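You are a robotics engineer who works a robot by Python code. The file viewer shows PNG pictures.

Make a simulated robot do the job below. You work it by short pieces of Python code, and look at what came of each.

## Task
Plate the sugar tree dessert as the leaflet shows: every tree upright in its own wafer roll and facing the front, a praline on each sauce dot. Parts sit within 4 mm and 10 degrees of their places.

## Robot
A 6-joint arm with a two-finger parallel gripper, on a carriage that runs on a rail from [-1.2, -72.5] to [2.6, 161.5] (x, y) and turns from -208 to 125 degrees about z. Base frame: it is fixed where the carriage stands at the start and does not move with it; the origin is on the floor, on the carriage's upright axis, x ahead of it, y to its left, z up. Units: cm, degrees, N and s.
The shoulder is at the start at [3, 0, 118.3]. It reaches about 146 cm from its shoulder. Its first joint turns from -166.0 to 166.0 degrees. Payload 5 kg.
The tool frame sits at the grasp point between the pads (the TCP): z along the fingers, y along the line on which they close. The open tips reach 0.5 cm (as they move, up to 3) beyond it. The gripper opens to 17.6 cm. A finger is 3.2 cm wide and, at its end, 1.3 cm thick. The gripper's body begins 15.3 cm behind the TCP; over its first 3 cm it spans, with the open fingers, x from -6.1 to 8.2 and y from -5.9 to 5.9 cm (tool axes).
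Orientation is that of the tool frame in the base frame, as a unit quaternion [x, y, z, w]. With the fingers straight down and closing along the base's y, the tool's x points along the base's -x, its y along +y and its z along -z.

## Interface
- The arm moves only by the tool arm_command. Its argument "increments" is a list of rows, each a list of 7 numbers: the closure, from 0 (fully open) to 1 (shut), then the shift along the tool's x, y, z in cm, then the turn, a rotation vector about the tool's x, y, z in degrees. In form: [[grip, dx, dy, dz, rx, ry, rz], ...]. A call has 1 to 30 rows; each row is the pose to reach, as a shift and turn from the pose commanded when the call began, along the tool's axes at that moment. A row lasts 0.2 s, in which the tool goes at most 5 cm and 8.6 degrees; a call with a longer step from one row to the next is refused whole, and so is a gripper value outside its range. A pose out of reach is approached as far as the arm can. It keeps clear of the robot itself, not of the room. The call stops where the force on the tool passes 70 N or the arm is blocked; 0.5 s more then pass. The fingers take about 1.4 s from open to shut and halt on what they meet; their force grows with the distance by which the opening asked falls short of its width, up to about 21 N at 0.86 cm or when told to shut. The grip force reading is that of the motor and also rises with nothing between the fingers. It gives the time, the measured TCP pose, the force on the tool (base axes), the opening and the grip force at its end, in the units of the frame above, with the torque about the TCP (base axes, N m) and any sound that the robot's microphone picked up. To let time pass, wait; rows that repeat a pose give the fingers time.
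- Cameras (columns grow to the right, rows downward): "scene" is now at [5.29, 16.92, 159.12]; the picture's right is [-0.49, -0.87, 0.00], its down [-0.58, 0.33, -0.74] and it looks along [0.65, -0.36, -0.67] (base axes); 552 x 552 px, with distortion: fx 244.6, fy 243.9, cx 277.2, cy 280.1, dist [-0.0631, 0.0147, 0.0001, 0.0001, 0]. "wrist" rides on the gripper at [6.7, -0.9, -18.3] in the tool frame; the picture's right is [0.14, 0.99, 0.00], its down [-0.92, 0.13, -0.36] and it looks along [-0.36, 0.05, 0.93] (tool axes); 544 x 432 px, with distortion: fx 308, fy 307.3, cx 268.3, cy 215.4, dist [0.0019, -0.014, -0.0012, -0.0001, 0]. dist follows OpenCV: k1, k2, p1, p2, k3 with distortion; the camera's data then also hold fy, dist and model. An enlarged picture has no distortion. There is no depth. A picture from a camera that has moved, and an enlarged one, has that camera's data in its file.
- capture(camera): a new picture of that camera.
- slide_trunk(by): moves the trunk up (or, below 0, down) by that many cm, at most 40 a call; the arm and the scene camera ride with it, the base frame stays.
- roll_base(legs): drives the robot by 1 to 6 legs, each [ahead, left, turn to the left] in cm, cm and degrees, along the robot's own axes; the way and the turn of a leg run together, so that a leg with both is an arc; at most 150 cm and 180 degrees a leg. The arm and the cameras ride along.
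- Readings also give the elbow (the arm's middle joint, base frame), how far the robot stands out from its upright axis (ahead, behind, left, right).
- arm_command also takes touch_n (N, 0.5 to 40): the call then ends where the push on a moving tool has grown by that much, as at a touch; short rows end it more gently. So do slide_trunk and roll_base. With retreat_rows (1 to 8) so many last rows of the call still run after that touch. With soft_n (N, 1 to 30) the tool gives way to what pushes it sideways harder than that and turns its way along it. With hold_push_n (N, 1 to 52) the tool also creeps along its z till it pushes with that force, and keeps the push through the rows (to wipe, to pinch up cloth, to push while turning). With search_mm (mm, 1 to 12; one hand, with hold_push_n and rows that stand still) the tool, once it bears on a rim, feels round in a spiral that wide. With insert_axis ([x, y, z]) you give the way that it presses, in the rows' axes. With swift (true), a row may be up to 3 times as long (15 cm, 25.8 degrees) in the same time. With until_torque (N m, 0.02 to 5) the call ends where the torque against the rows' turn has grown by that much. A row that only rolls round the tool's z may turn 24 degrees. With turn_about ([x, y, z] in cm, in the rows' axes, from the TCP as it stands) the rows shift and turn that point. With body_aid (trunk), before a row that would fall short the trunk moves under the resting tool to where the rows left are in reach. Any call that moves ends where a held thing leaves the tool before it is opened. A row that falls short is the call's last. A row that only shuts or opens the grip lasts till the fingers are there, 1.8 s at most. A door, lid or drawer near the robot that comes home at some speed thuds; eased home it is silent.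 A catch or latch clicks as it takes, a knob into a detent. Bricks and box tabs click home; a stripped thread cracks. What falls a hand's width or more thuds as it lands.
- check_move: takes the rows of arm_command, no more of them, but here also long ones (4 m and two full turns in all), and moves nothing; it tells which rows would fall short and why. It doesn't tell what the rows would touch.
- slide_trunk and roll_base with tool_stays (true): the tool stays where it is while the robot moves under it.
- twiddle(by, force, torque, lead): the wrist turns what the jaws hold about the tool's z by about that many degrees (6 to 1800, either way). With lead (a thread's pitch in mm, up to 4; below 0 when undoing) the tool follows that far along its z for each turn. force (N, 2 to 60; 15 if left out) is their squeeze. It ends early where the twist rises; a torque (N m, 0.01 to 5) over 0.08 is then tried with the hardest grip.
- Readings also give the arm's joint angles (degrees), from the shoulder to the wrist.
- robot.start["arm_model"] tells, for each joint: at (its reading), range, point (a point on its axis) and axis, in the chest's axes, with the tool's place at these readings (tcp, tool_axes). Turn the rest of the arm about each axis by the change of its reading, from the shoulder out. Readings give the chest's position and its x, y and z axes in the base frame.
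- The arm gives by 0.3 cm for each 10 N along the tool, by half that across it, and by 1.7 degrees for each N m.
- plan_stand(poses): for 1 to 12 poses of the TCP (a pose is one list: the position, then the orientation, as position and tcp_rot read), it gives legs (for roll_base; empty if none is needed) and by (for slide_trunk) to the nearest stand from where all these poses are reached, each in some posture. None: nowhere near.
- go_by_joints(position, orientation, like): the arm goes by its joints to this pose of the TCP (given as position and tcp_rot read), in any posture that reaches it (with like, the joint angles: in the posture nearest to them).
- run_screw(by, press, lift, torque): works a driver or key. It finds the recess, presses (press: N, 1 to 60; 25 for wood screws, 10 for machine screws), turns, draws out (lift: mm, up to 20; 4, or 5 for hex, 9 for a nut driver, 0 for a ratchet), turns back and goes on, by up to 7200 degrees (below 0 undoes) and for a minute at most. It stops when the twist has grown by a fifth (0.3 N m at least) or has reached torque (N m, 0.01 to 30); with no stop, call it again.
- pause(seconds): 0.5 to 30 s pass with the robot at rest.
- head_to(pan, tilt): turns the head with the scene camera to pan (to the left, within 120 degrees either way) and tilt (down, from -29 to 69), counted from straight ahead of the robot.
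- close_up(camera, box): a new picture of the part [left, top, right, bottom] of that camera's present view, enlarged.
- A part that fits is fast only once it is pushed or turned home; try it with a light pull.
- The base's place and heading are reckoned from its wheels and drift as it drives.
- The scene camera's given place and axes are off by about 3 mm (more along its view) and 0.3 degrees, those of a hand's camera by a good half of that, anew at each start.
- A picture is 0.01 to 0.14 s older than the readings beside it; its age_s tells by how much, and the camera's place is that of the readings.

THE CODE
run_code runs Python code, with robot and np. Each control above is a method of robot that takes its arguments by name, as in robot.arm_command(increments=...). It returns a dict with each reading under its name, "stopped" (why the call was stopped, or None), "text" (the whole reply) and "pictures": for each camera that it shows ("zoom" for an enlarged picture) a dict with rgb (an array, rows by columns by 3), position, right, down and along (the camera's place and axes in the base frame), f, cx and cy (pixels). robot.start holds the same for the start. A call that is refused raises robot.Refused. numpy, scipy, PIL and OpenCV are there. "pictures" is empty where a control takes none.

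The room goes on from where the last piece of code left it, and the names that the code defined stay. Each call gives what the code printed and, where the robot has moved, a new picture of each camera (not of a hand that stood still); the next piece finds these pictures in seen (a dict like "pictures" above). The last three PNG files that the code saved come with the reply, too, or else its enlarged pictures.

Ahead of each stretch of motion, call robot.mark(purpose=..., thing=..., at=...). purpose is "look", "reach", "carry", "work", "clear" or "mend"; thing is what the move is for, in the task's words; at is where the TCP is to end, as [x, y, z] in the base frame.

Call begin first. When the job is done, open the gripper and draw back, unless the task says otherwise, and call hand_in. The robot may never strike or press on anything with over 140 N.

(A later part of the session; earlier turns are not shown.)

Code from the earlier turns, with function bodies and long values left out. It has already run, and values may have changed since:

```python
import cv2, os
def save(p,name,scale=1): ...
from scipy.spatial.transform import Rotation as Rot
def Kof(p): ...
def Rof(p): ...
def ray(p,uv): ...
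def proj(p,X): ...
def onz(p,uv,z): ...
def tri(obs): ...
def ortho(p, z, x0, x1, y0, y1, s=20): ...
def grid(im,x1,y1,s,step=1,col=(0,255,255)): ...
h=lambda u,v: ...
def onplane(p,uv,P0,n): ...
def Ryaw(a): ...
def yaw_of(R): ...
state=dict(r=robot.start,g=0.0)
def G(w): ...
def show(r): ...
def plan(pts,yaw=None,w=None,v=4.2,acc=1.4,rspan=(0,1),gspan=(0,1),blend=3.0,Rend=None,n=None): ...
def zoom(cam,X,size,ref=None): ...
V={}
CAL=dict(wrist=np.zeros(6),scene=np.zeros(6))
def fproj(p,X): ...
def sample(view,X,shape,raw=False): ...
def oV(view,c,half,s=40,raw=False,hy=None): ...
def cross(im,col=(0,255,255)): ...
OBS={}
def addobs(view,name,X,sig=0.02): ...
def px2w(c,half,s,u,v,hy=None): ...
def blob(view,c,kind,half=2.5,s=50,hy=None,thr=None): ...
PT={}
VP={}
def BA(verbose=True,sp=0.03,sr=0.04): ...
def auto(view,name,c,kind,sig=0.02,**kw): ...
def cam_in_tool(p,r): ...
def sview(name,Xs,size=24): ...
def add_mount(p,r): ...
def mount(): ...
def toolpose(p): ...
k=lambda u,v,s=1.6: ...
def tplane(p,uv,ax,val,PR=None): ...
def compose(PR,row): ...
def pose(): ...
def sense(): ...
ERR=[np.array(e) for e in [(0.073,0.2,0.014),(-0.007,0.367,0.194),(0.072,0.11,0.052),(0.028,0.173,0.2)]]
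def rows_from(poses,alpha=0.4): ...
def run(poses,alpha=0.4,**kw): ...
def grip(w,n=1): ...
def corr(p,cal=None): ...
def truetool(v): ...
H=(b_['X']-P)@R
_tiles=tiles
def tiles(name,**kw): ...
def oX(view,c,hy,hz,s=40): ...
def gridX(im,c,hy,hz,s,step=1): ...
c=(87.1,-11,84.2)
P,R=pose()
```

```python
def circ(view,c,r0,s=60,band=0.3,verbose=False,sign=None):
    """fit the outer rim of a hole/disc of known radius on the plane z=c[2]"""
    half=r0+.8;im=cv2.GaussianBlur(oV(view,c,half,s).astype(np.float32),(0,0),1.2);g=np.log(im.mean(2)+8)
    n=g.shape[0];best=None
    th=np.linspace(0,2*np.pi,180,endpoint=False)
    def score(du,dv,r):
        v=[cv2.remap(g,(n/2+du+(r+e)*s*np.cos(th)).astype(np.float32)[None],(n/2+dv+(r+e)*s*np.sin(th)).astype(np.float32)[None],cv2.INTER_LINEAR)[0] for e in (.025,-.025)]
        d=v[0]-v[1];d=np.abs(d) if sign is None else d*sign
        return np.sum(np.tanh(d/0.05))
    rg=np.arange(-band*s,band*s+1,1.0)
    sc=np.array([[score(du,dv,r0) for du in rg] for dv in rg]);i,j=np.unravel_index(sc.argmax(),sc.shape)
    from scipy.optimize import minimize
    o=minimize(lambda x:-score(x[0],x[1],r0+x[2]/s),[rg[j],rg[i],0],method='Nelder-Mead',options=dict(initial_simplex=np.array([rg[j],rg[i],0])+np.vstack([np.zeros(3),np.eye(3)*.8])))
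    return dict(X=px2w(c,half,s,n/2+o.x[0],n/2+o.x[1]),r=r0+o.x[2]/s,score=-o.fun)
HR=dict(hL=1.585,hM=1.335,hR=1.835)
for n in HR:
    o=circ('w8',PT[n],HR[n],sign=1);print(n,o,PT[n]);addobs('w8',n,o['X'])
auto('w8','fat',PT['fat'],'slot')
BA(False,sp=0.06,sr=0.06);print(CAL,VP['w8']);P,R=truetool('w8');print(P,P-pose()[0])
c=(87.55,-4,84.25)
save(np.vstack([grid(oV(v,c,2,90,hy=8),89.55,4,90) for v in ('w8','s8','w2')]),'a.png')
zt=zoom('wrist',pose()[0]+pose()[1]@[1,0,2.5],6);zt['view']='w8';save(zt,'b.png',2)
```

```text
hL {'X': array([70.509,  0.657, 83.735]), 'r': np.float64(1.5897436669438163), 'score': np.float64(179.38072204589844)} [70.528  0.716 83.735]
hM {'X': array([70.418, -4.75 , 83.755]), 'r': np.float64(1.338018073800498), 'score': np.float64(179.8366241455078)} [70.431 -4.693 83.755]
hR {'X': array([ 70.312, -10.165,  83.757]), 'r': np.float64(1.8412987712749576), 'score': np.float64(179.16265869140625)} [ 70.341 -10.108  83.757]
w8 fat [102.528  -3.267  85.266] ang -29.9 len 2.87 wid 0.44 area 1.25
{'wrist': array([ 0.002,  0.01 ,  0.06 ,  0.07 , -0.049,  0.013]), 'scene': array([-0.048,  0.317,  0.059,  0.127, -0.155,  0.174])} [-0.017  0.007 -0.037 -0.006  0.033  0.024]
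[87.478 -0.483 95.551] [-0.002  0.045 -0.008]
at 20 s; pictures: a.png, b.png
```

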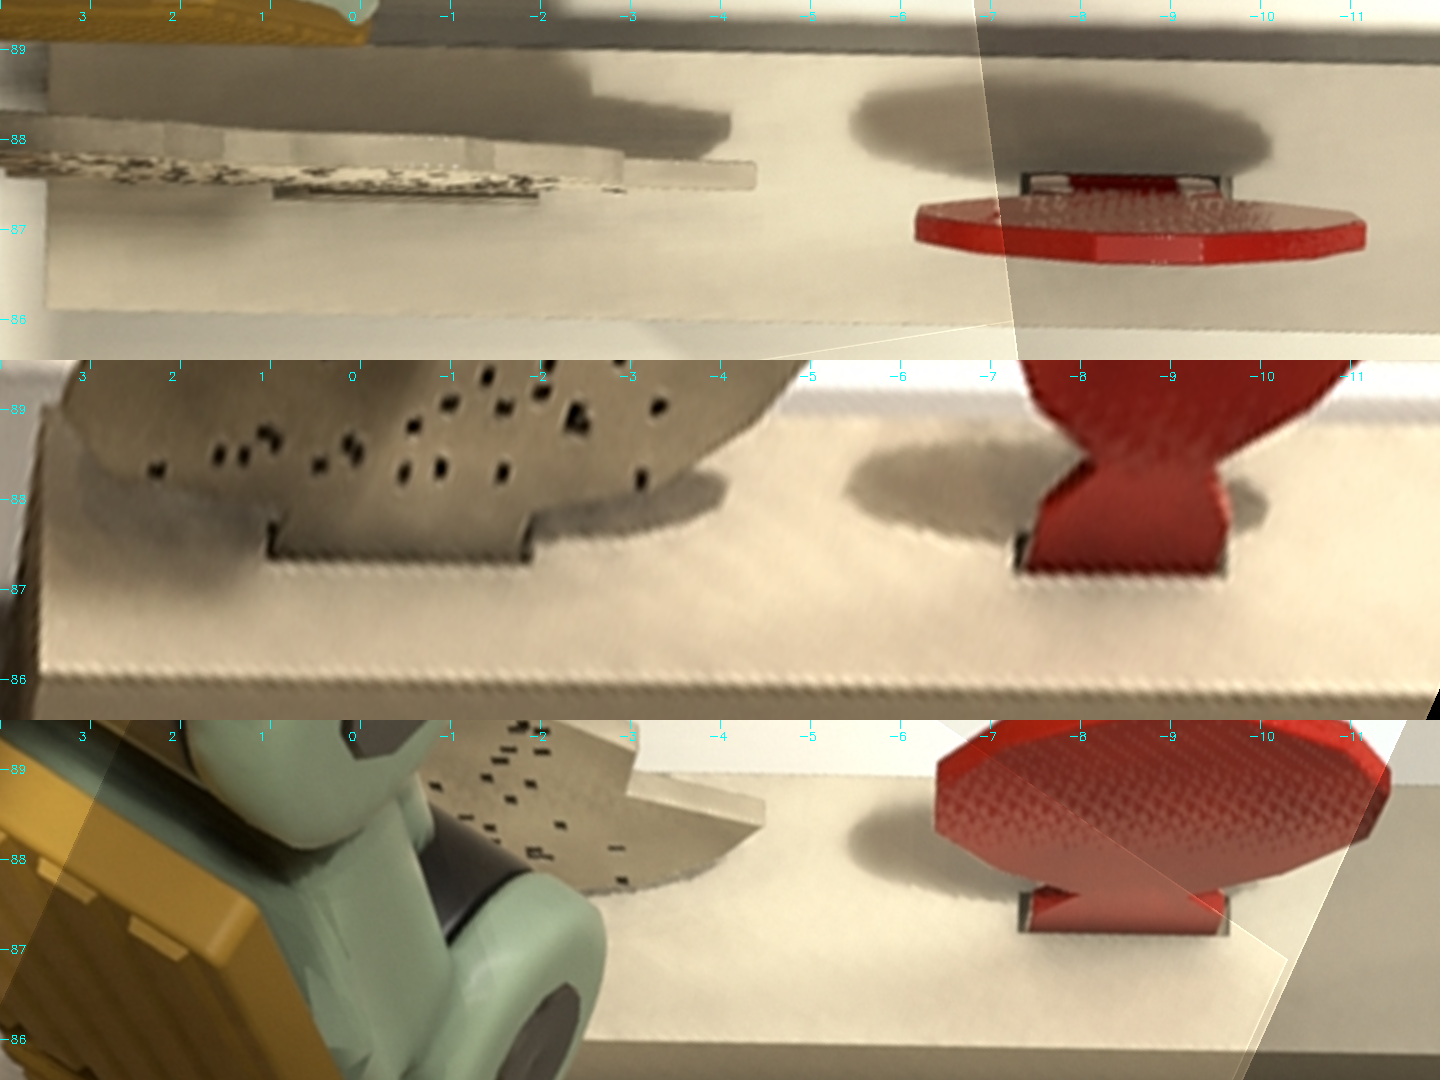

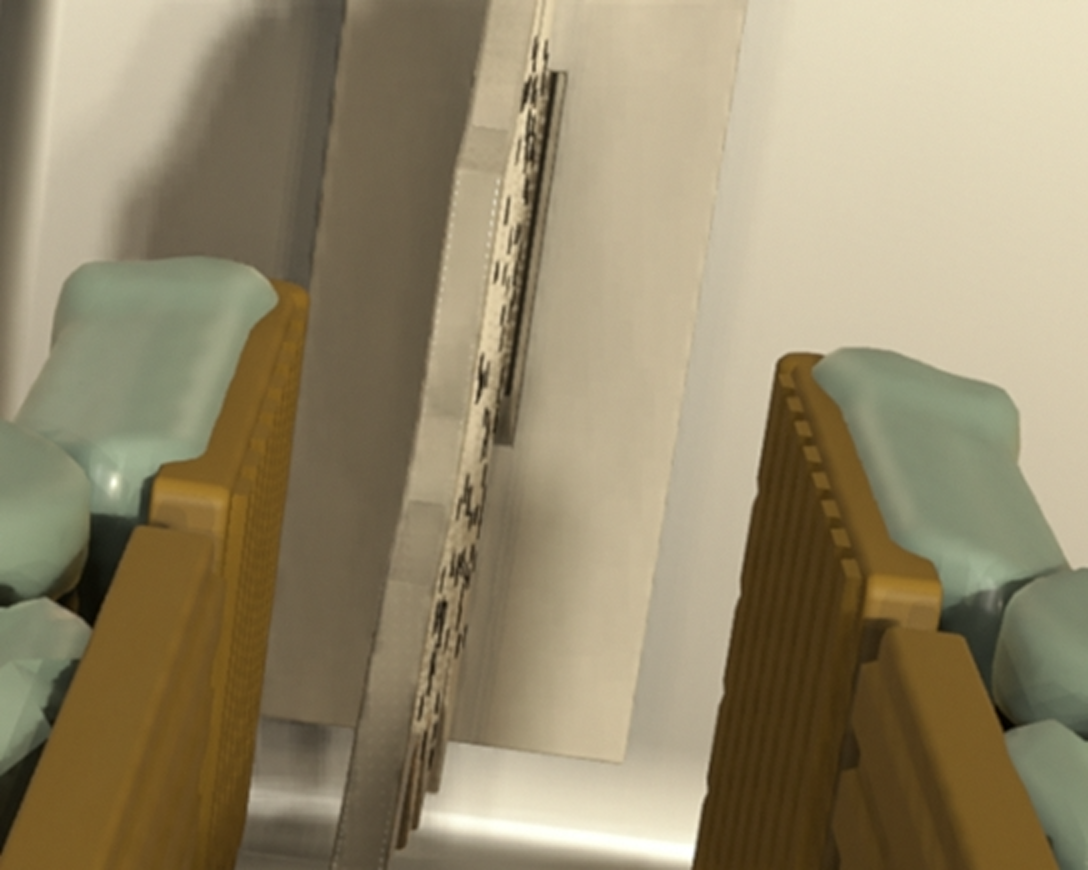

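```python
PR=truetool('w8');q=corr(zt)
tp=tplane(q,[h(307,292),h(779,360)],0,1.55,PR);print(tp,tp.mean(0))
YM=tp.mean(0)[1]
off=pose()[0]-PR[0];Rt=Ryaw(89.1)
T=np.array([87.58,-.51,91.1])-Rt@[0,YM,0]
r=run(plan([T],Rend=Rt,w=1.5,v=2.2,acc=.8))
tiles('w9');save(zoom('wrist',(87.5,-.5,86),12),'b.png',2)
for n in HR:
    if n!='hR': o=circ('w9',PT[n],HR[n],sign=1);print(n,o,PT[n])
```

```text
[[ 1.55  -1.369  3.13 ]
 [ 1.55   1.303  3.041]] [ 1.55  -0.033  3.085]
5 rows | at [87.46  -0.437 91.058] yaw 89.18 z [ 0.002 -0.001 -1.   ] | miss [-0.087  0.072 -0.042] | vs cmd [-0.075  0.2    0.116] [-0.053 -0.138  0.085]
   t 21.9 F [0.2, 1.3, 0.1] T [-0.01, 0.04, 0.0] w 1.49 ff 0.0 stop None
hL {'X': array([70.633,  0.791, 83.773]), 'r': np.float64(1.5864903689807999), 'score': np.float64(178.89443969726562)} [70.547  0.695 83.773]
hM {'X': array([70.54 , -4.599, 83.787]), 'r': np.float64(1.3369791843154366), 'score': np.float64(179.80288696289062)} [70.452 -4.707 83.787]
at 22 s; pictures: scene, wrist, b.png
```

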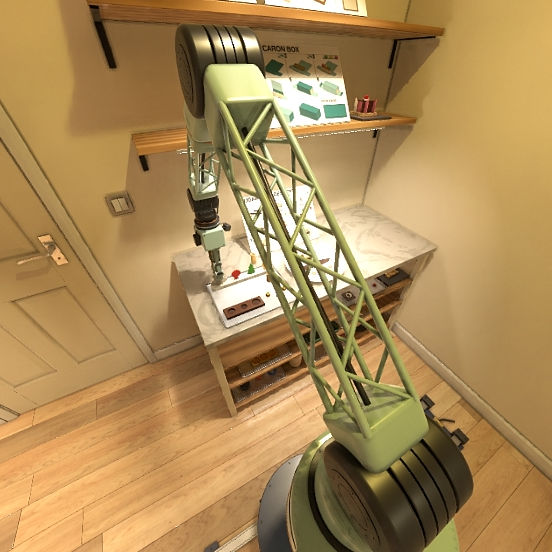

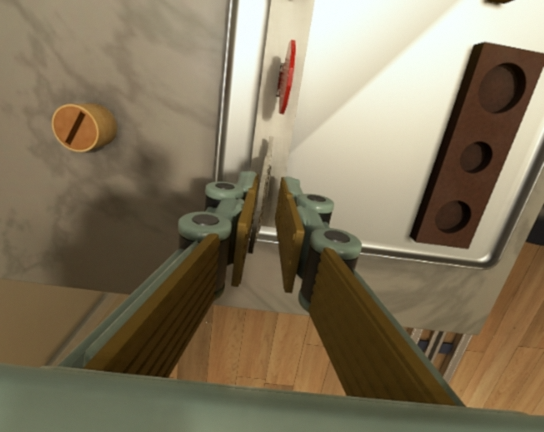

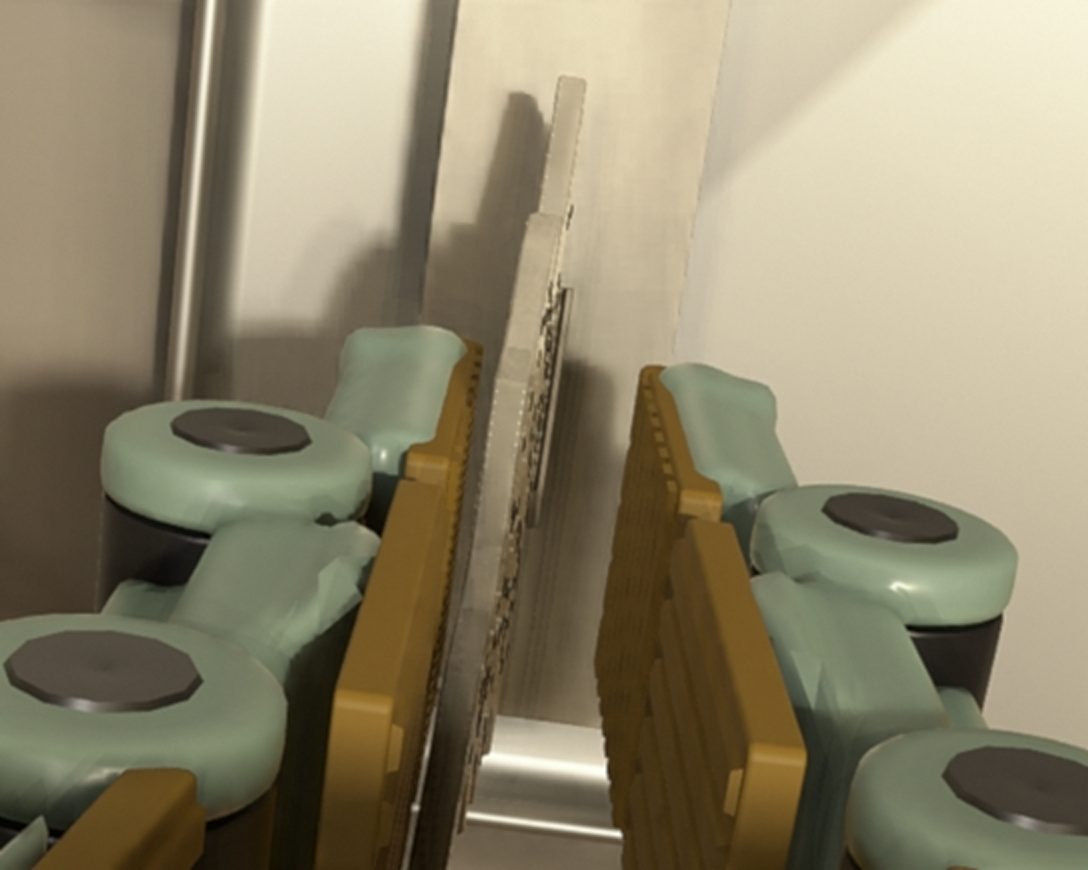

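```python
for n in ('hL','hM','hR'): addobs('w9',n,circ('w9',PT[n],HR[n],sign=1)['X'])
auto('w9','fat',PT['fat'],'slot')
BA(False,sp=0.06,sr=0.06);P,R=truetool('w9');print(P,P-pose()[0],VP['w9'])
c=(87.55,-4,84.25)
save(np.vstack([grid(oV(v,c,2,90,hy=8),89.55,4,90) for v in ('w8','w9')]),'a.png')
```

```text
w9 fat [102.486  -3.118  85.311] ang -29.9 len 2.86 wid 0.43 area 1.22
[87.441 -0.508 91.113] [-0.019 -0.071  0.054] [ 0.025  0.022 -0.025  0.02  -0.035 -0.075]
at 22 s; pictures: a.png
```

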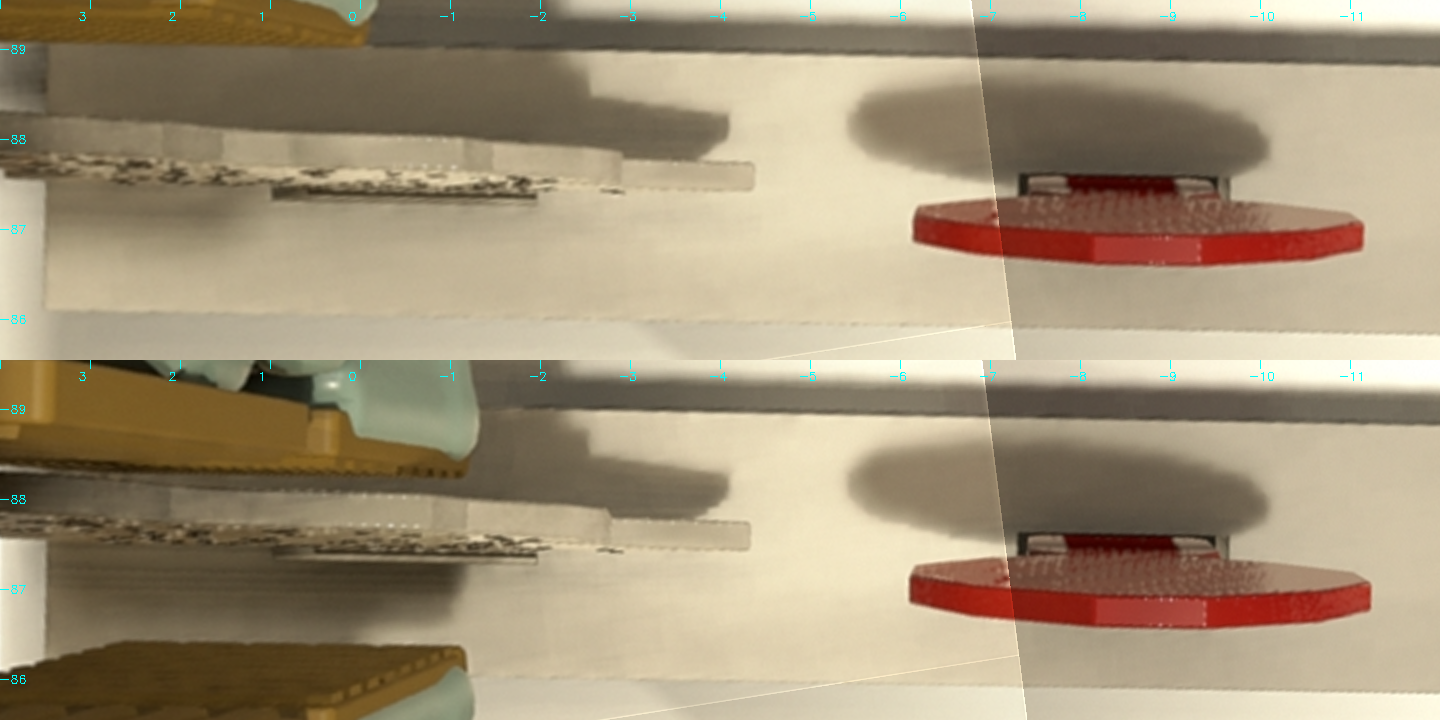

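```python
def nudge(d,ws,drot=None,**kw):
    """rows that shift the commanded pose by d (base axes) while the grip goes through ws"""
    Pc,Rc=state['cmd'];n=len(ws);rv=np.zeros(3) if drot is None else Rc.T@np.array(drot,float)
    rows=[[G(w_) if w_ is not None else state['g'],*map(float,Rc.T@np.array(d,float)),*map(float,rv)] for w_ in ws]
    return raw(rows,**kw)
def raw(rows,**kw):
    r=robot.arm_command(increments=rows,**kw);state['r']=r;state['g']=rows[-1][0];P0,_=pose();sense();state['cmd']=compose(state['cmd'],rows[-1]);P,R=pose()
    print(len(rows),'rows | at',P,'yaw %.2f'%yaw_of(R),'z',R[:,2],'| moved',P-P0,'| vs cmd',P-state['cmd'][0],Rot.from_matrix(R@state['cmd'][1].T).as_rotvec(degrees=True))
    print('   t',r['t'],'F',r['contact_force'],'T',r['ft_torque'],'w',r['width'],'ff',r['finger_force'],'stop',r['stopped'])
    extra=[l for l in r['text'].split('\n') if not any(l.startswith(k) for k in ('t:','position','tcp_rot','contact_force','ft_torque','width','finger_force','joint','elbow','trunk travel','robot x','stands out','chest','head pan','at '))]
    if extra: print('   ',extra)
    if r['stopped']: state['cmd']=(P-np.mean(ERR[-8:],0),R)
    return r
r=nudge([.11,0,0],[1.0,0.0])
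tiles('w10');sview('s10',[(87.5,-.5,87)],20)
for n in ('hL','hM','hR'): addobs('w10',n,circ('w10',PT[n],HR[n],sign=1)['X'])
auto('w10','fat',PT['fat'],'slot')
BA(False,sp=0.06,sr=0.06);P,R=truetool('w10');print(P,P-pose()[0],VP['w10'])
save(zoom('wrist',(87.5,-.5,86),12),'b.png',2);save(V['s10']['tiles'][0],'c.png',1.5)
```

```text
2 rows | at [87.772 -0.584 91.121] yaw 89.21 z [ 0.002  0.    -1.   ] | moved [ 0.312 -0.147  0.062] | vs cmd [0.127 0.053 0.178] [ 0.006 -0.093  0.113]
   t 22.6 F [-0.8, 0.0, -0.5] T [0.06, 0.05, -0.01] w 0.26 ff 16.3 stop None
w10 fat [102.694  -3.14   85.262] ang -29.9 len 2.87 wid 0.43 area 1.23
[87.664 -0.601 91.099] [-0.108 -0.017 -0.021] [ 0.008  0.051  0.008  0.092 -0.008  0.018]
at 23 s; pictures: scene, wrist, b.png, c.png
```

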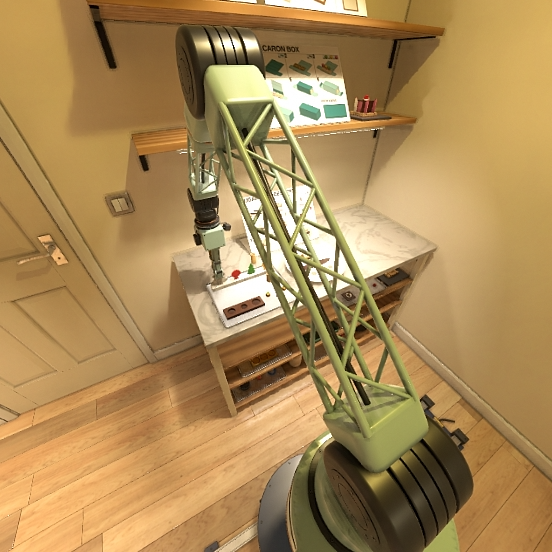

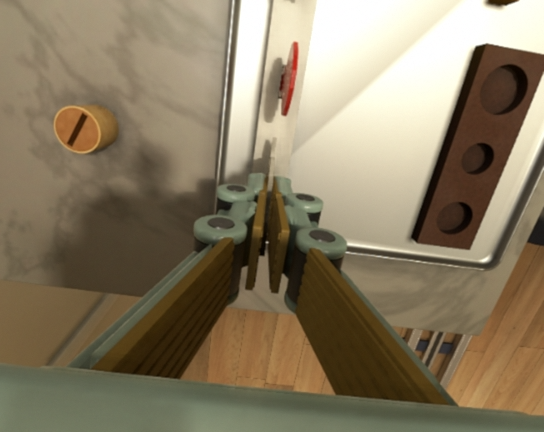

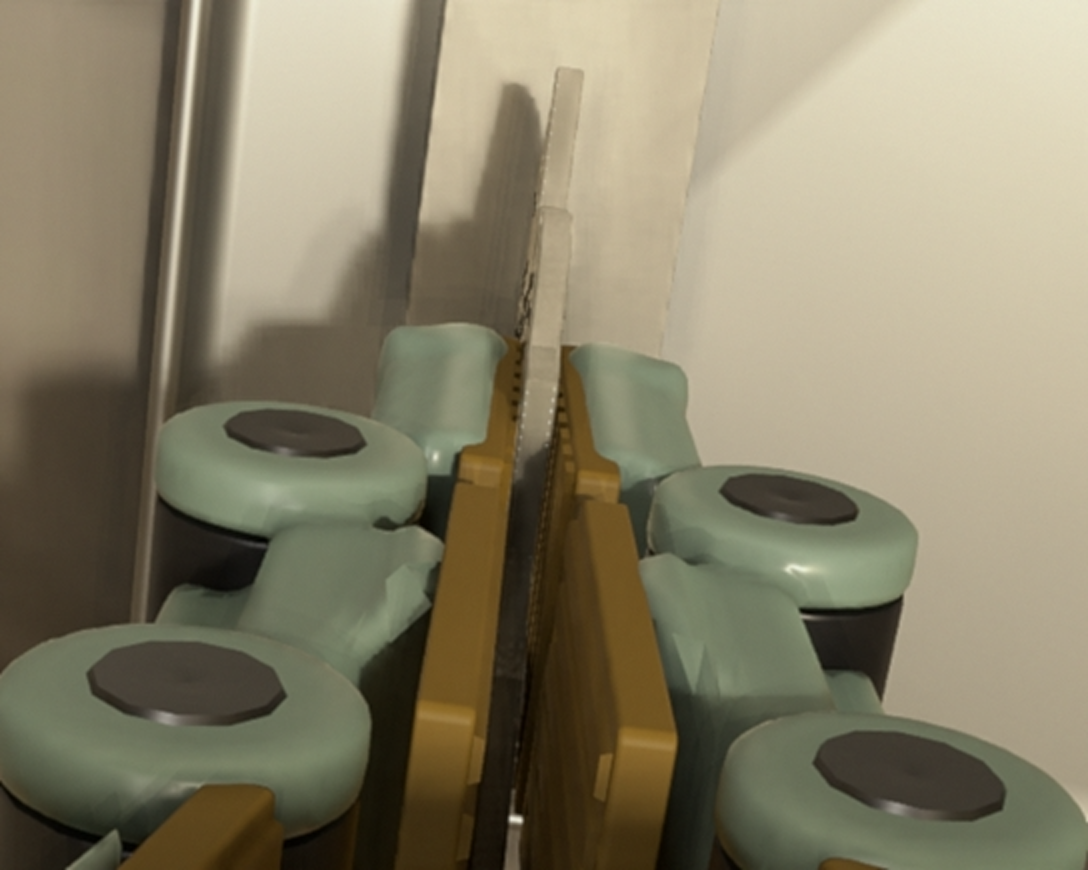

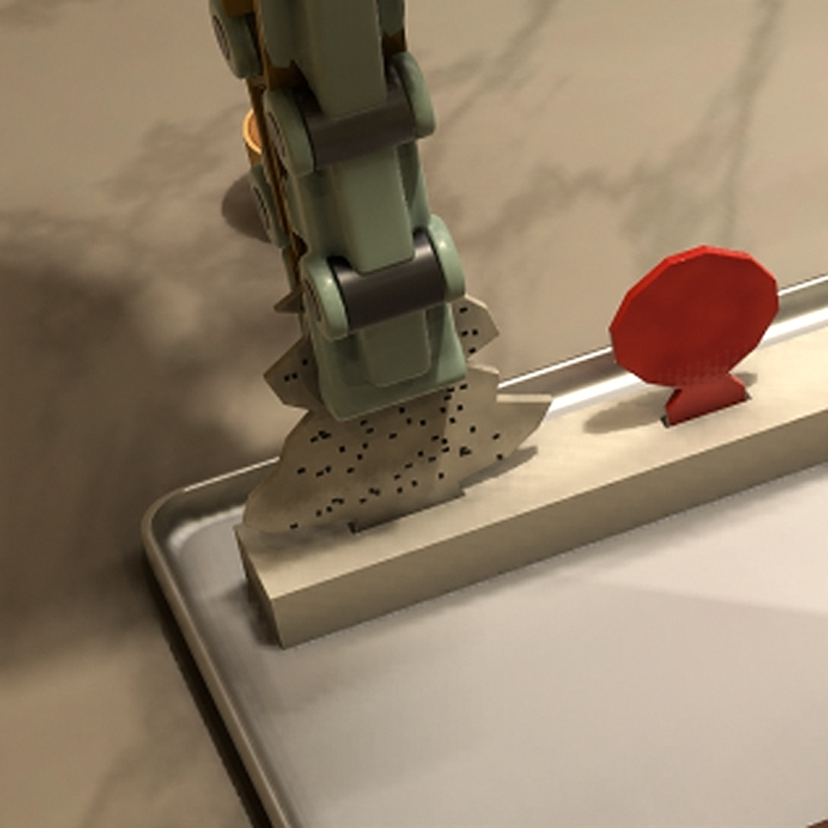

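```python
TT=[]
def sview(name,Xs,size=24):
    p=robot.capture(camera='scene')['pictures']['scene'];p['cam']='scene';p['r']=state['r'];p['view']=name
    V[name]=dict(full=p,tiles=[dict(zoom('scene',X,size,p),view=name) for X in Xs]);return V[name]
PRg=truetool('w10')
robot.mark(purpose='carry',thing='grey sugar tree',at=[86.06,-47.8,92.9])
r=run(plan([(87.58,-.58,101.8),(86.4,-40,101.8),(86.07,-47.78,96)],yaw=89.95,rspan=(.2,.8),blend=4,acc=1.1),alpha=0.15)
tiles('w11');sview('s11',[(86.1,-47.7,88),(74,-47.6,83)],18)
save(zoom('wrist',(86.1,-47.7,86),12),'b.png',2);save(V['s11']['tiles'][0],'c.png',2)
```

```text
18 rows | at [ 86.161 -47.777  95.945] yaw 89.71 z [ 0.007 -0.003 -1.   ] | miss [ 0.091  0.003 -0.055] | vs cmd [0.126 0.153 0.108] [-0.147 -0.397 -0.243]
   t 26.7 F [-0.7, 0.3, -1.2] T [0.0, -0.06, -0.04] w 0.26 ff 16.1 stop None
at 27 s; pictures: scene, wrist, b.png, c.png
```

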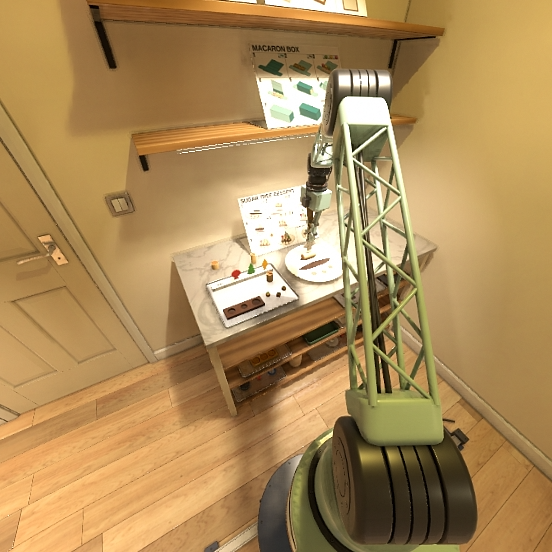

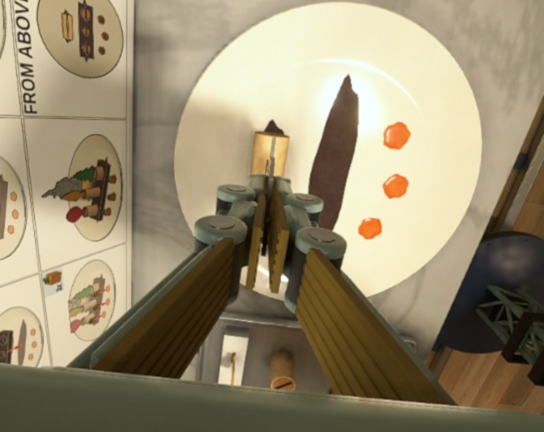

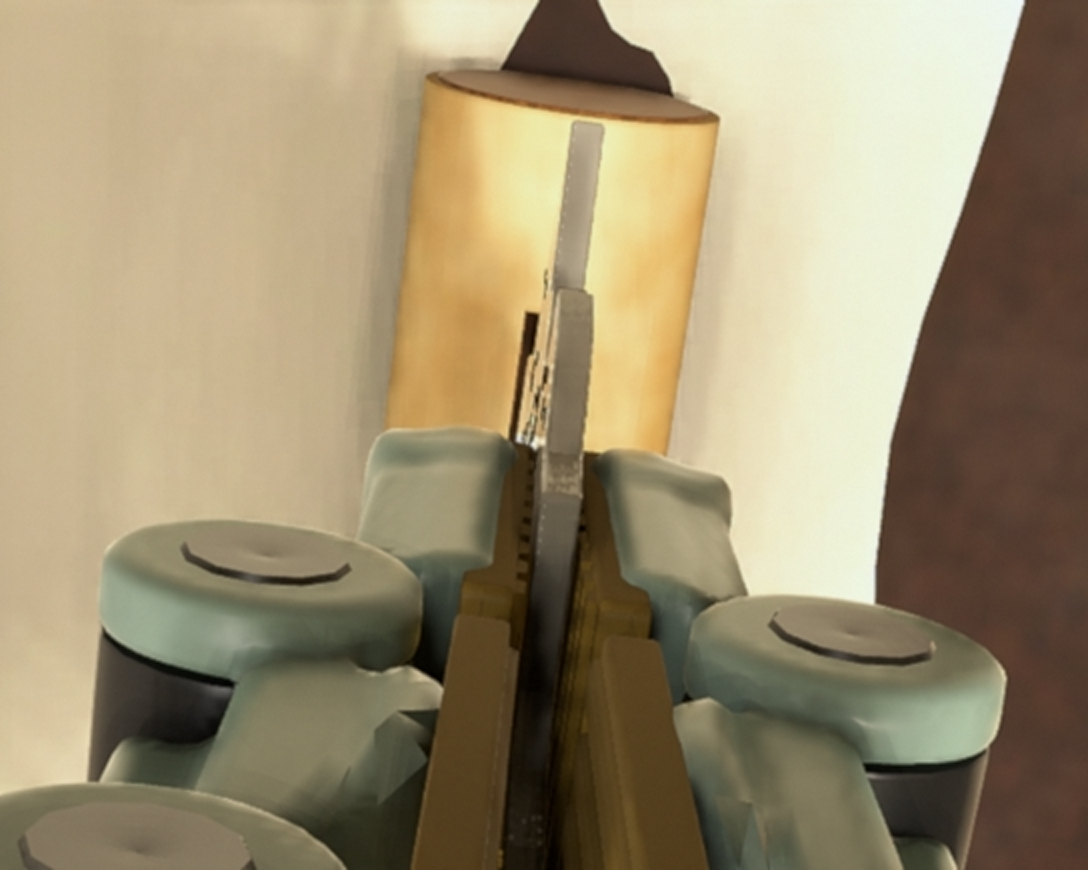

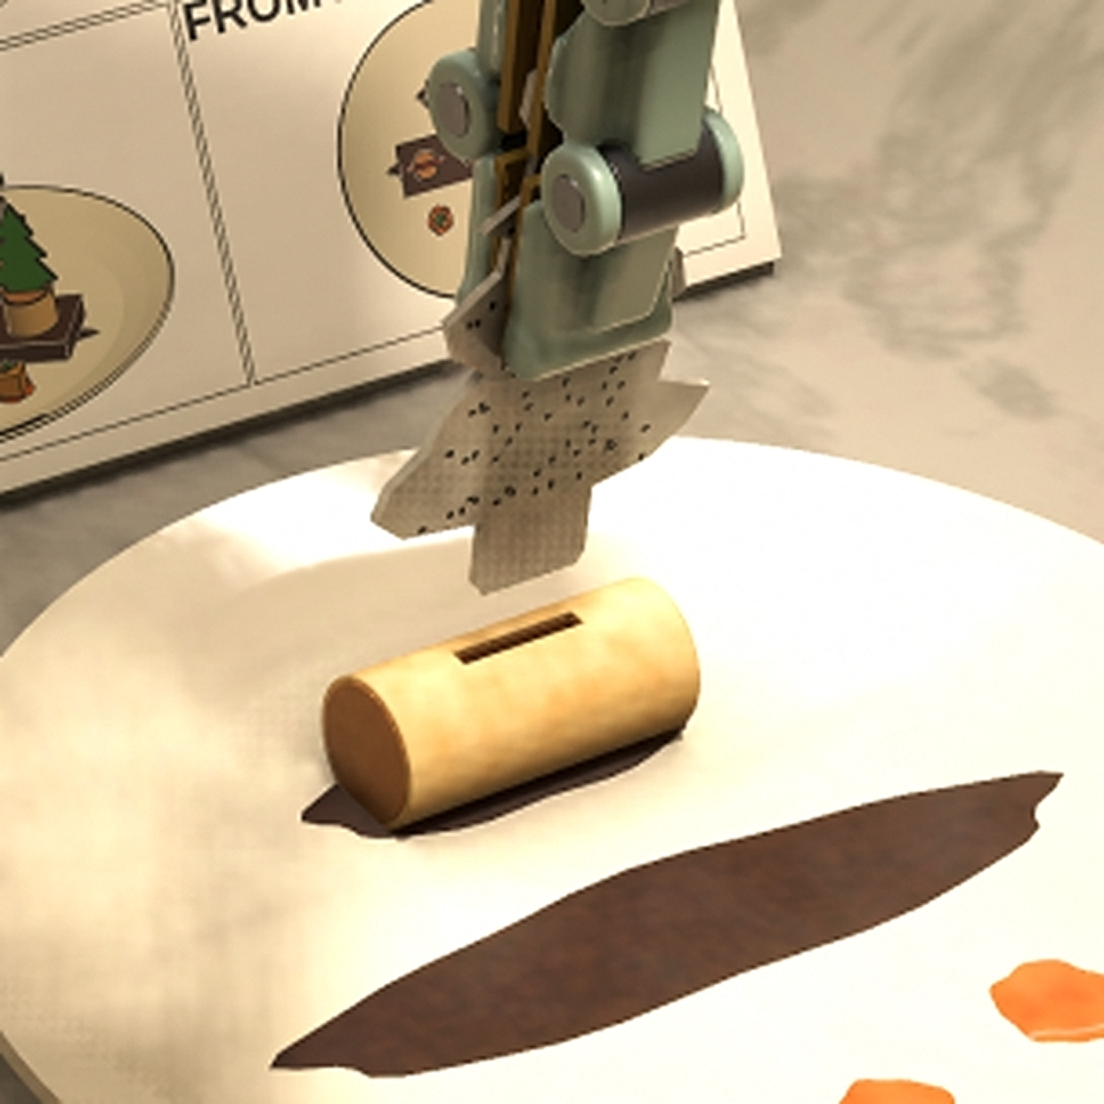

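```python
def adddots(v,names=('dotL','dotM','dotR'),sig=.02):
    for n in names:
        b_=blob(v,PT[n],'dot')
        if b_ and abs(b_['area']-5.3)<.15: addobs(v,n,b_['X'],sig)
        else: print('skip',v,n,b_ and b_['area'])
adddots('w11');adddots('s11',sig=.025)
auto('s11','slotG',PT['slotG'],'slot',.02)
BA(False,sp=0.06,sr=0.06);P,R=truetool('w11');print(P,P-pose()[0],R[:,2],yaw_of(R),PT['slotG'],VP['s11'])
def oT(view,PR,y,c,hx,hz,s=80):
    """picture of the tool's plane y=const; right = tool x, down = tool z"""
    if isinstance(view,str): view=V[view]
    ZZ,XX=np.meshgrid(c[1]-hz+np.arange(int(2*hz*s))/s,c[0]-hx+np.arange(int(2*hx*s))/s,indexing='ij')
    im=sample(view,PR[0]+np.c_[XX.ravel(),np.full(XX.size,y),ZZ.ravel()]@PR[1].T,ZZ.shape)
    for x in np.arange(np.ceil(c[0]-hx),c[0]+hx):
        u=int(round((x-c[0]+hx)*s));cv2.line(im,(u,0),(u,10),(0,255,255));cv2.putText(im,'%g'%x,(u-6,24),0,.45,(0,255,255))
    for z in np.arange(np.ceil(c[1]-hz),c[1]+hz):
        v=int(round((z-c[1]+hz)*s));cv2.line(im,(0,v),(10,v),(0,255,255));cv2.putText(im,'%g'%z,(12,v+4),0,.45,(0,255,255))
    return im
save(np.hstack([oT('s11',(P,R),YM+.15,(0,6),5,4),oT('s10',PRg,YM+.15,(0,6),5,4)]),'a.png')
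zt=dict(zoom('wrist',P+R@[2.5,0,6],5),view='w11');save(zt,'b.png',2)
print('slot in tool',(PT['slotG']-P)@R)
```

```text
skip w11 dotL 5.1316
s11 slotG [ 86.083 -47.699  86.088] ang 0.1 len 2.98 wid 0.44 area 1.30
[ 86.066 -47.833  95.973] [-0.095 -0.056  0.028] [ 0.006 -0.003 -1.   ] 89.72913313706829 [ 86.086 -47.676  86.076] [-0.001  0.003  0.005  0.002  0.001 -0.002]
slot in tool [-0.186  0.04   9.897]
at 27 s; pictures: a.png, b.png
```

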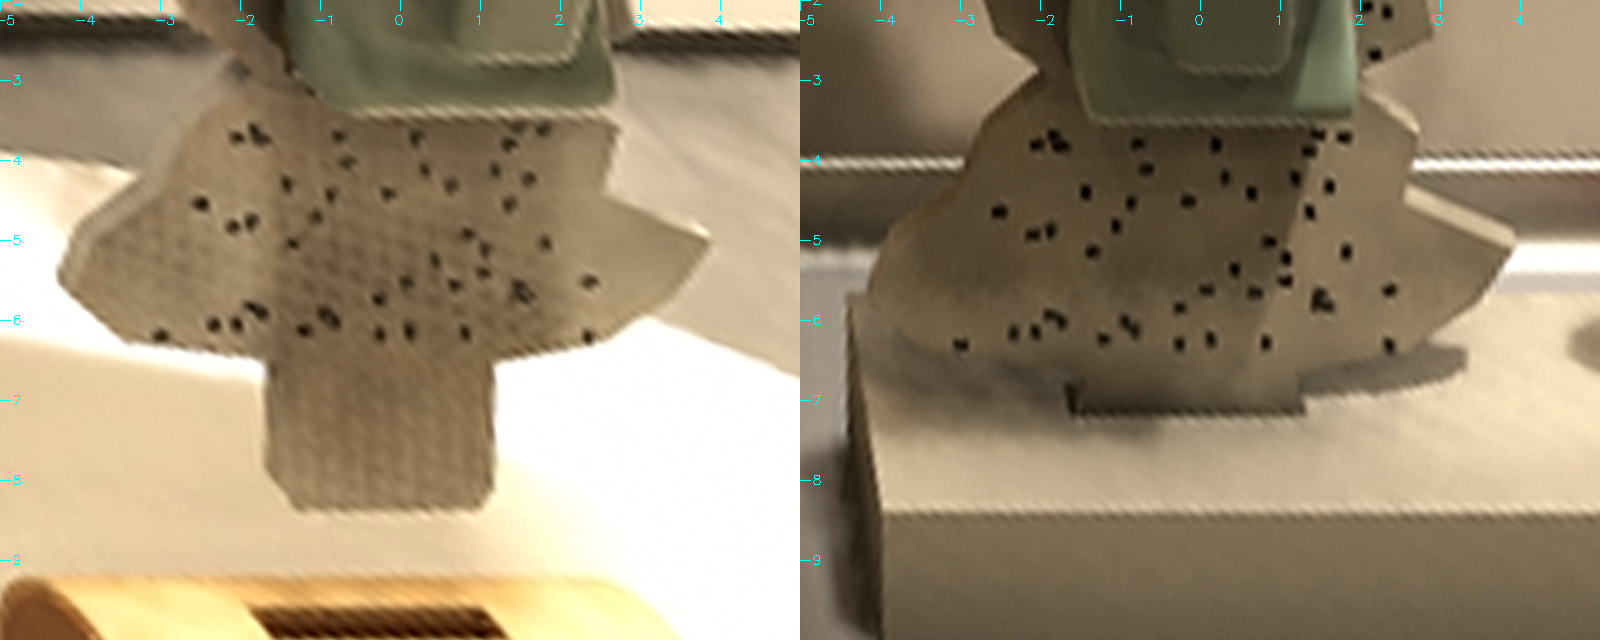

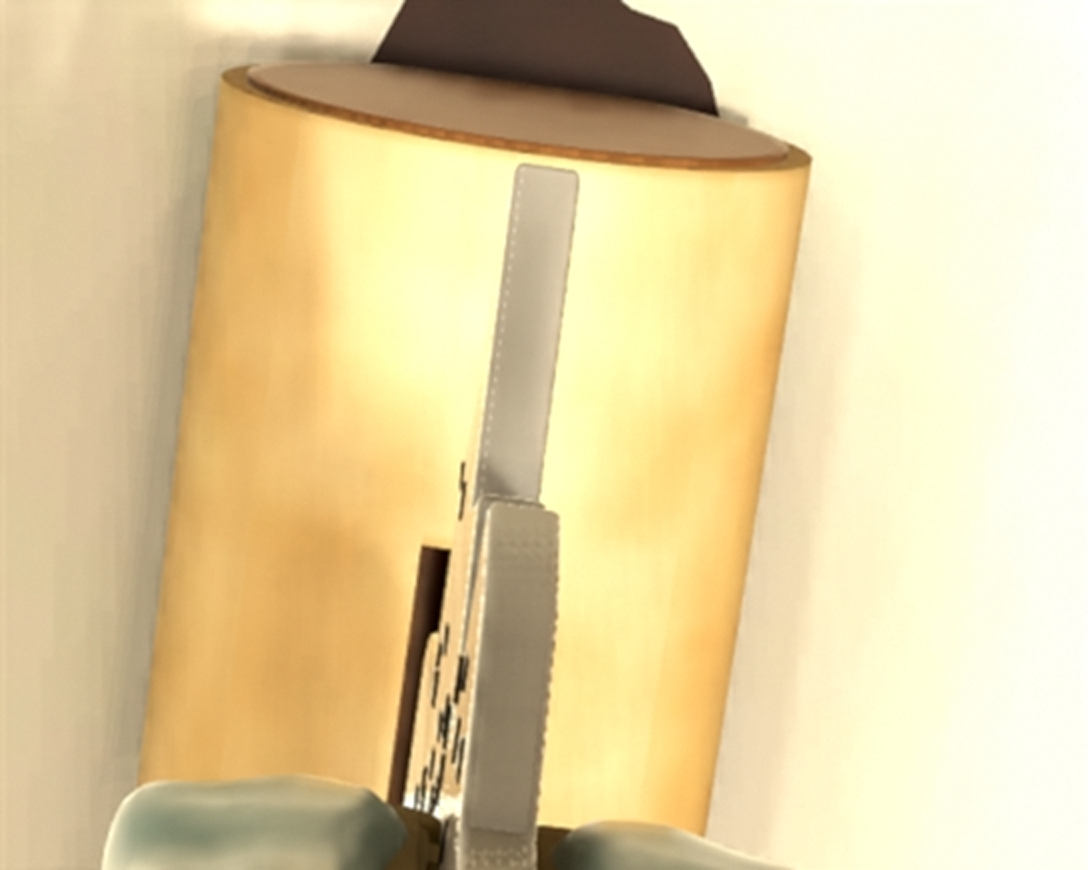

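```python
q=corr(zt);PR=(P,R)
print('slot edge',tplane(q,[h(421,546),h(390,790)],2,9.9,PR))
print('tab edge',tplane(q,[h(423,650),h(409,785)],2,8.3,PR))
print('branch',tplane(q,[h(515,172),h(579,178)],2,4.95,PR))
print('upper',tplane(q,[h(485,508),h(559,515)],2,3.5,PR))
print(np.array(ERR))
```

```text
slot edge [[ 1.285 -0.21   9.9  ]
 [-0.067 -0.196  9.9  ]]
tab edge [[ 1.066 -0.164  8.3  ]
 [ 0.358 -0.139  8.3  ]]
branch [[ 3.903 -0.141  4.95 ]
 [ 3.916  0.137  4.95 ]]
upper [[ 2.712 -0.114  3.5  ]
 [ 2.725  0.194  3.5  ]]
[[ 0.073  0.2    0.014]
 [-0.007  0.367  0.194]
 [ 0.072  0.11   0.052]
 [ 0.028  0.173  0.2  ]
 [-0.001  0.163  0.204]
 [ 0.119  0.164  0.264]
 [ 0.041  0.093  0.073]
 [-0.026  0.068  0.174]
 [-0.075  0.2    0.116]
 [ 0.126  0.153  0.108]]
at 27 s; pictures: none, as the robot has not moved
```

```python
def down(zs,dx=0,dy=0,rot=(0,0,0),**kw):
    n=len(zs);rows=[]
    for i,z in enumerate(zs):
        f=min(1,(i+1)/2);rows.append([state['g'],dx*f,dy*f,float(z),*[a_*f for a_ in rot]])
    return raw(rows,**kw)
r=down([.4,.9,1.25,1.45,1.6,1.75,1.95,2.3,2.65,2.88,3.0,3.08],dx=-.02,dy=.0,touch_n=3)
tiles('w12');sview('s12',[(86.1,-47.7,87)],18)
save(zoom('wrist',(86.1,-47.7,86),12),'b.png',2);save(V['s12']['tiles'][0],'c.png',2)
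```

```text
12 rows | at [ 86.066 -47.655  92.892] yaw 89.79 z [ 0.003 -0.001 -1.   ] | moved [-0.096  0.122 -3.053] | vs cmd [0.031 0.255 0.135] [-0.07  -0.158 -0.164]
   t 29.5 F [-0.8, 0.6, -1.0] T [0.02, 0.02, 0.02] w 0.26 ff 15.3 stop stopped in row 12: the force on the tool changed by as much as was asked; the commanded pose now lies on the row's line, as far along as the tool got
    ["stopped in row 12: the force on the tool changed by as much as was asked; the commanded pose now lies on the row's line, as far along as the tool got"]
at 30 s; pictures: scene, wrist, b.png, c.png
```

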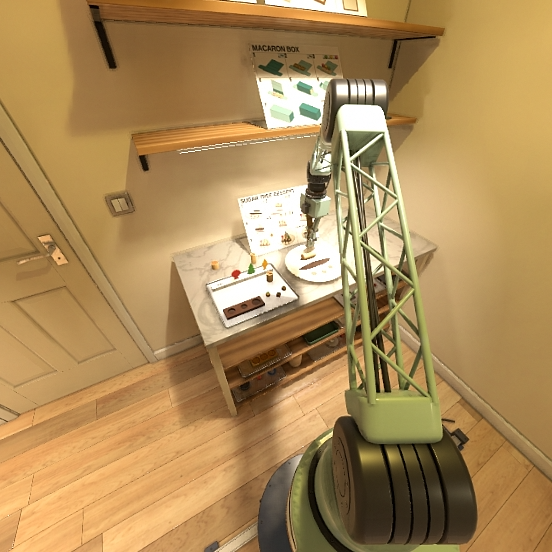

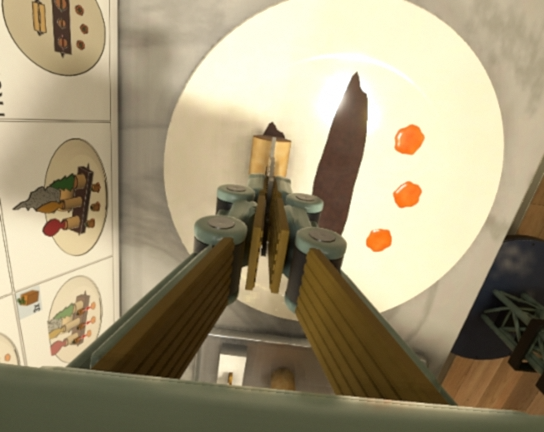

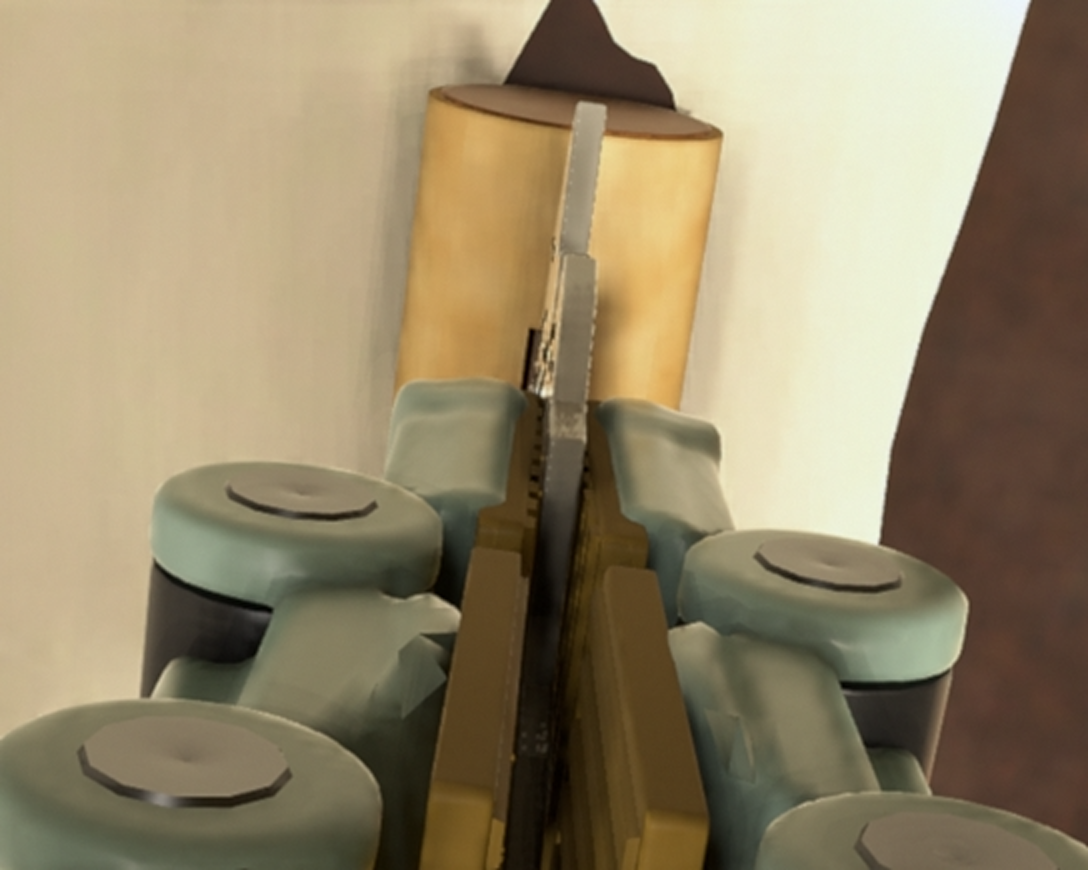

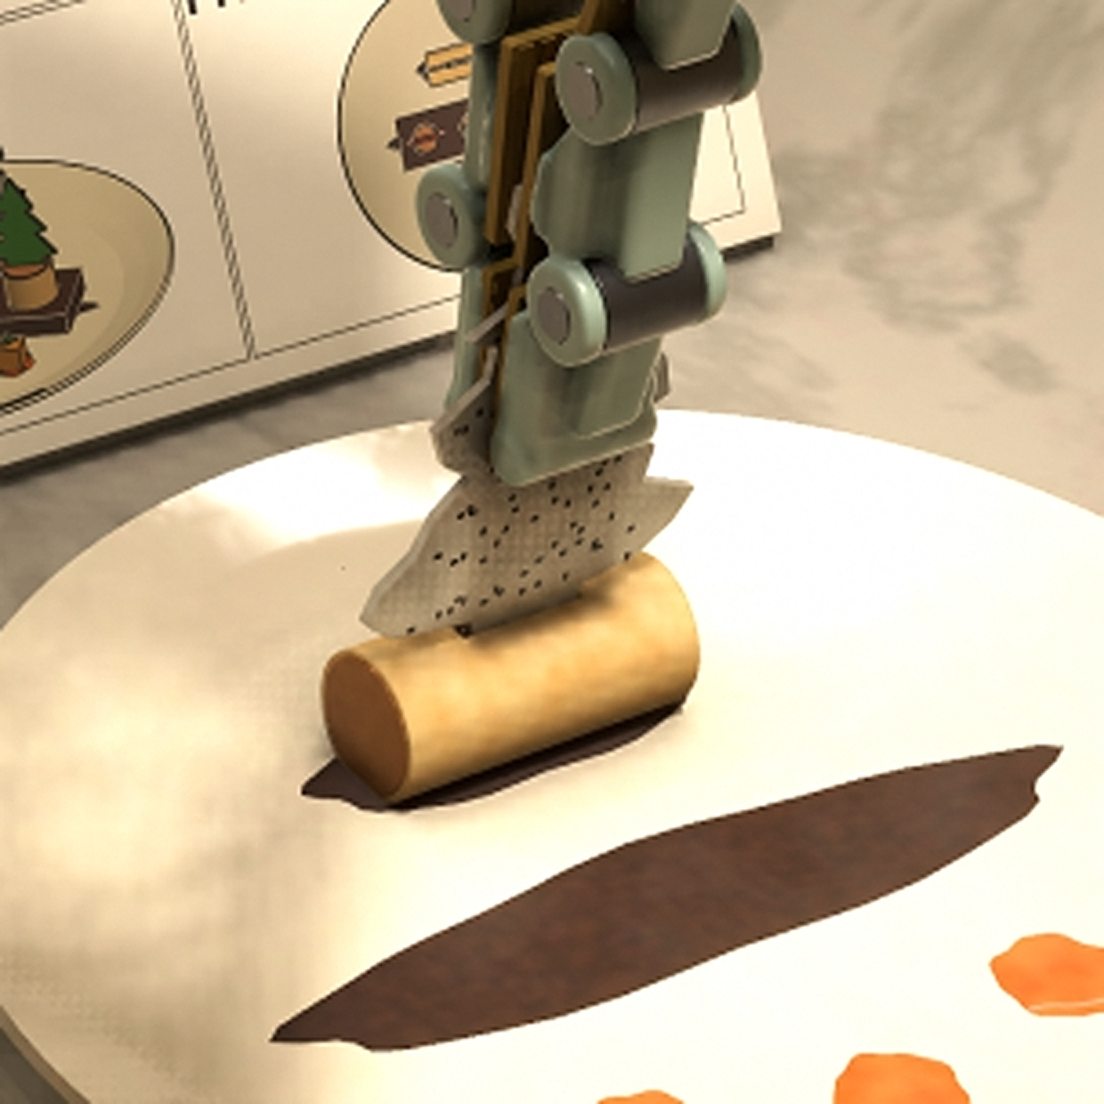

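```python
P,R=pose();mb=np.mean(ERR,0);print(mb)
state['cmd']=(np.array([86.035,-47.91,92.757])+mb+[0,0,.01],state['cmd'][1]);ERR=[e-mb for e in ERR]
state['cmd']=(state['cmd'][0],Ryaw(89.95))
def report(r,n,P0,miss=None):
    P,R=pose()
    print(n,'rows | at',P,'yaw %.2f'%yaw_of(R),'z',R[:,2],'| moved',P-P0,'| vs cmd',P-state['cmd'][0],Rot.from_matrix(R@state['cmd'][1].T).as_rotvec(degrees=True))
    print('   t',r['t'],'F',r['contact_force'],'T',r['ft_torque'],'w',r['width'],'ff',r['finger_force'],'stop',r['stopped'])
    extra=[l for l in r['text'].split('\n') if not any(l.startswith(k) for k in ('stopped','t:','position','tcp_rot','contact_force','ft_torque','width','finger_force','joint','elbow','trunk travel','robot x','stands out','chest','head pan','at '))]
    if extra: print('   ',extra)
def raw(rows,**kw):
    assert len(rows)<=30,len(rows)
    P0,_=pose();c0=state['cmd'];r=robot.arm_command(increments=rows,**kw);state['r']=r;state['g']=rows[-1][0];sense();P,R=pose()
    if r['stopped']:
        pts=[c0]+[compose(c0,w_) for w_ in rows];best=None
        for i in range(len(rows)):
            a_,b_=pts[i][0],pts[i+1][0];d=b_-a_;t=np.clip((P-a_)@d/(d@d+1e-9),0,1);e=np.linalg.norm(a_+t*d-P)
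            if best is None or e<best[0]: best=(e,a_+t*d,pts[i+1][1],rows[i][0])
        state['cmd']=(best[1],best[2]);state['g']=best[3]
    else: state['cmd']=compose(c0,rows[-1]);ERR.append(P-state['cmd'][0])
    report(r,len(rows),P0);return r
def rows_from(poses):
    Pc,Rc=state['cmd']
    return [[float(g),*map(float,Rc.T@(np.array(p)-Pc)),*map(float,Rot.from_matrix(Rc.T@Rr).as_rotvec(degrees=True))] for p,Rr,g in poses]
_plan=plan
def plan(*a_,**k_):
    keep=state['PR'];state['PR']=state['cmd']
    try: return _plan(*a_,**k_)
    finally: state['PR']=keep
def run(poses,**kw): return raw(rows_from(poses),**kw)
robot.mark(purpose='clear',thing='grey sugar tree',at=[86.1,-47.7,101.5])
grip(2.2)
P=state['cmd'][0]
r=run(plan([(P[0],P[1],101.5)],v=3,acc=1.0))
tiles('w13');sview('s13',[(86.1,-47.7,90),(74,-47.6,83)],20)
save(zoom('wrist',(86.1,-47.7,88),12),'b.png',2);save(V['s13']['tiles'][0],'c.png',2)
```

```text
[0.035 0.169 0.14 ]
grip | at [ 86.065 -47.655  92.882] yaw 89.79 | vs cmd [-0.005  0.086 -0.025] t 30.3 F [-0.1, 0.0, -0.1] w 2.2 ff 0.0 stop None
6 rows | at [ 86.005 -47.786 101.576] yaw 89.78 z [ 0.004 -0.001 -1.   ] | moved [-0.06  -0.131  8.693] | vs cmd [-0.065 -0.045  0.076] [-0.041 -0.249 -0.166]
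   t 32.0 F [-0.1, 0.3, -0.4] T [0.04, 0.03, 0.04] w 2.2 ff 0.0 stop None
at 32 s; pictures: scene, wrist, b.png, c.png
```

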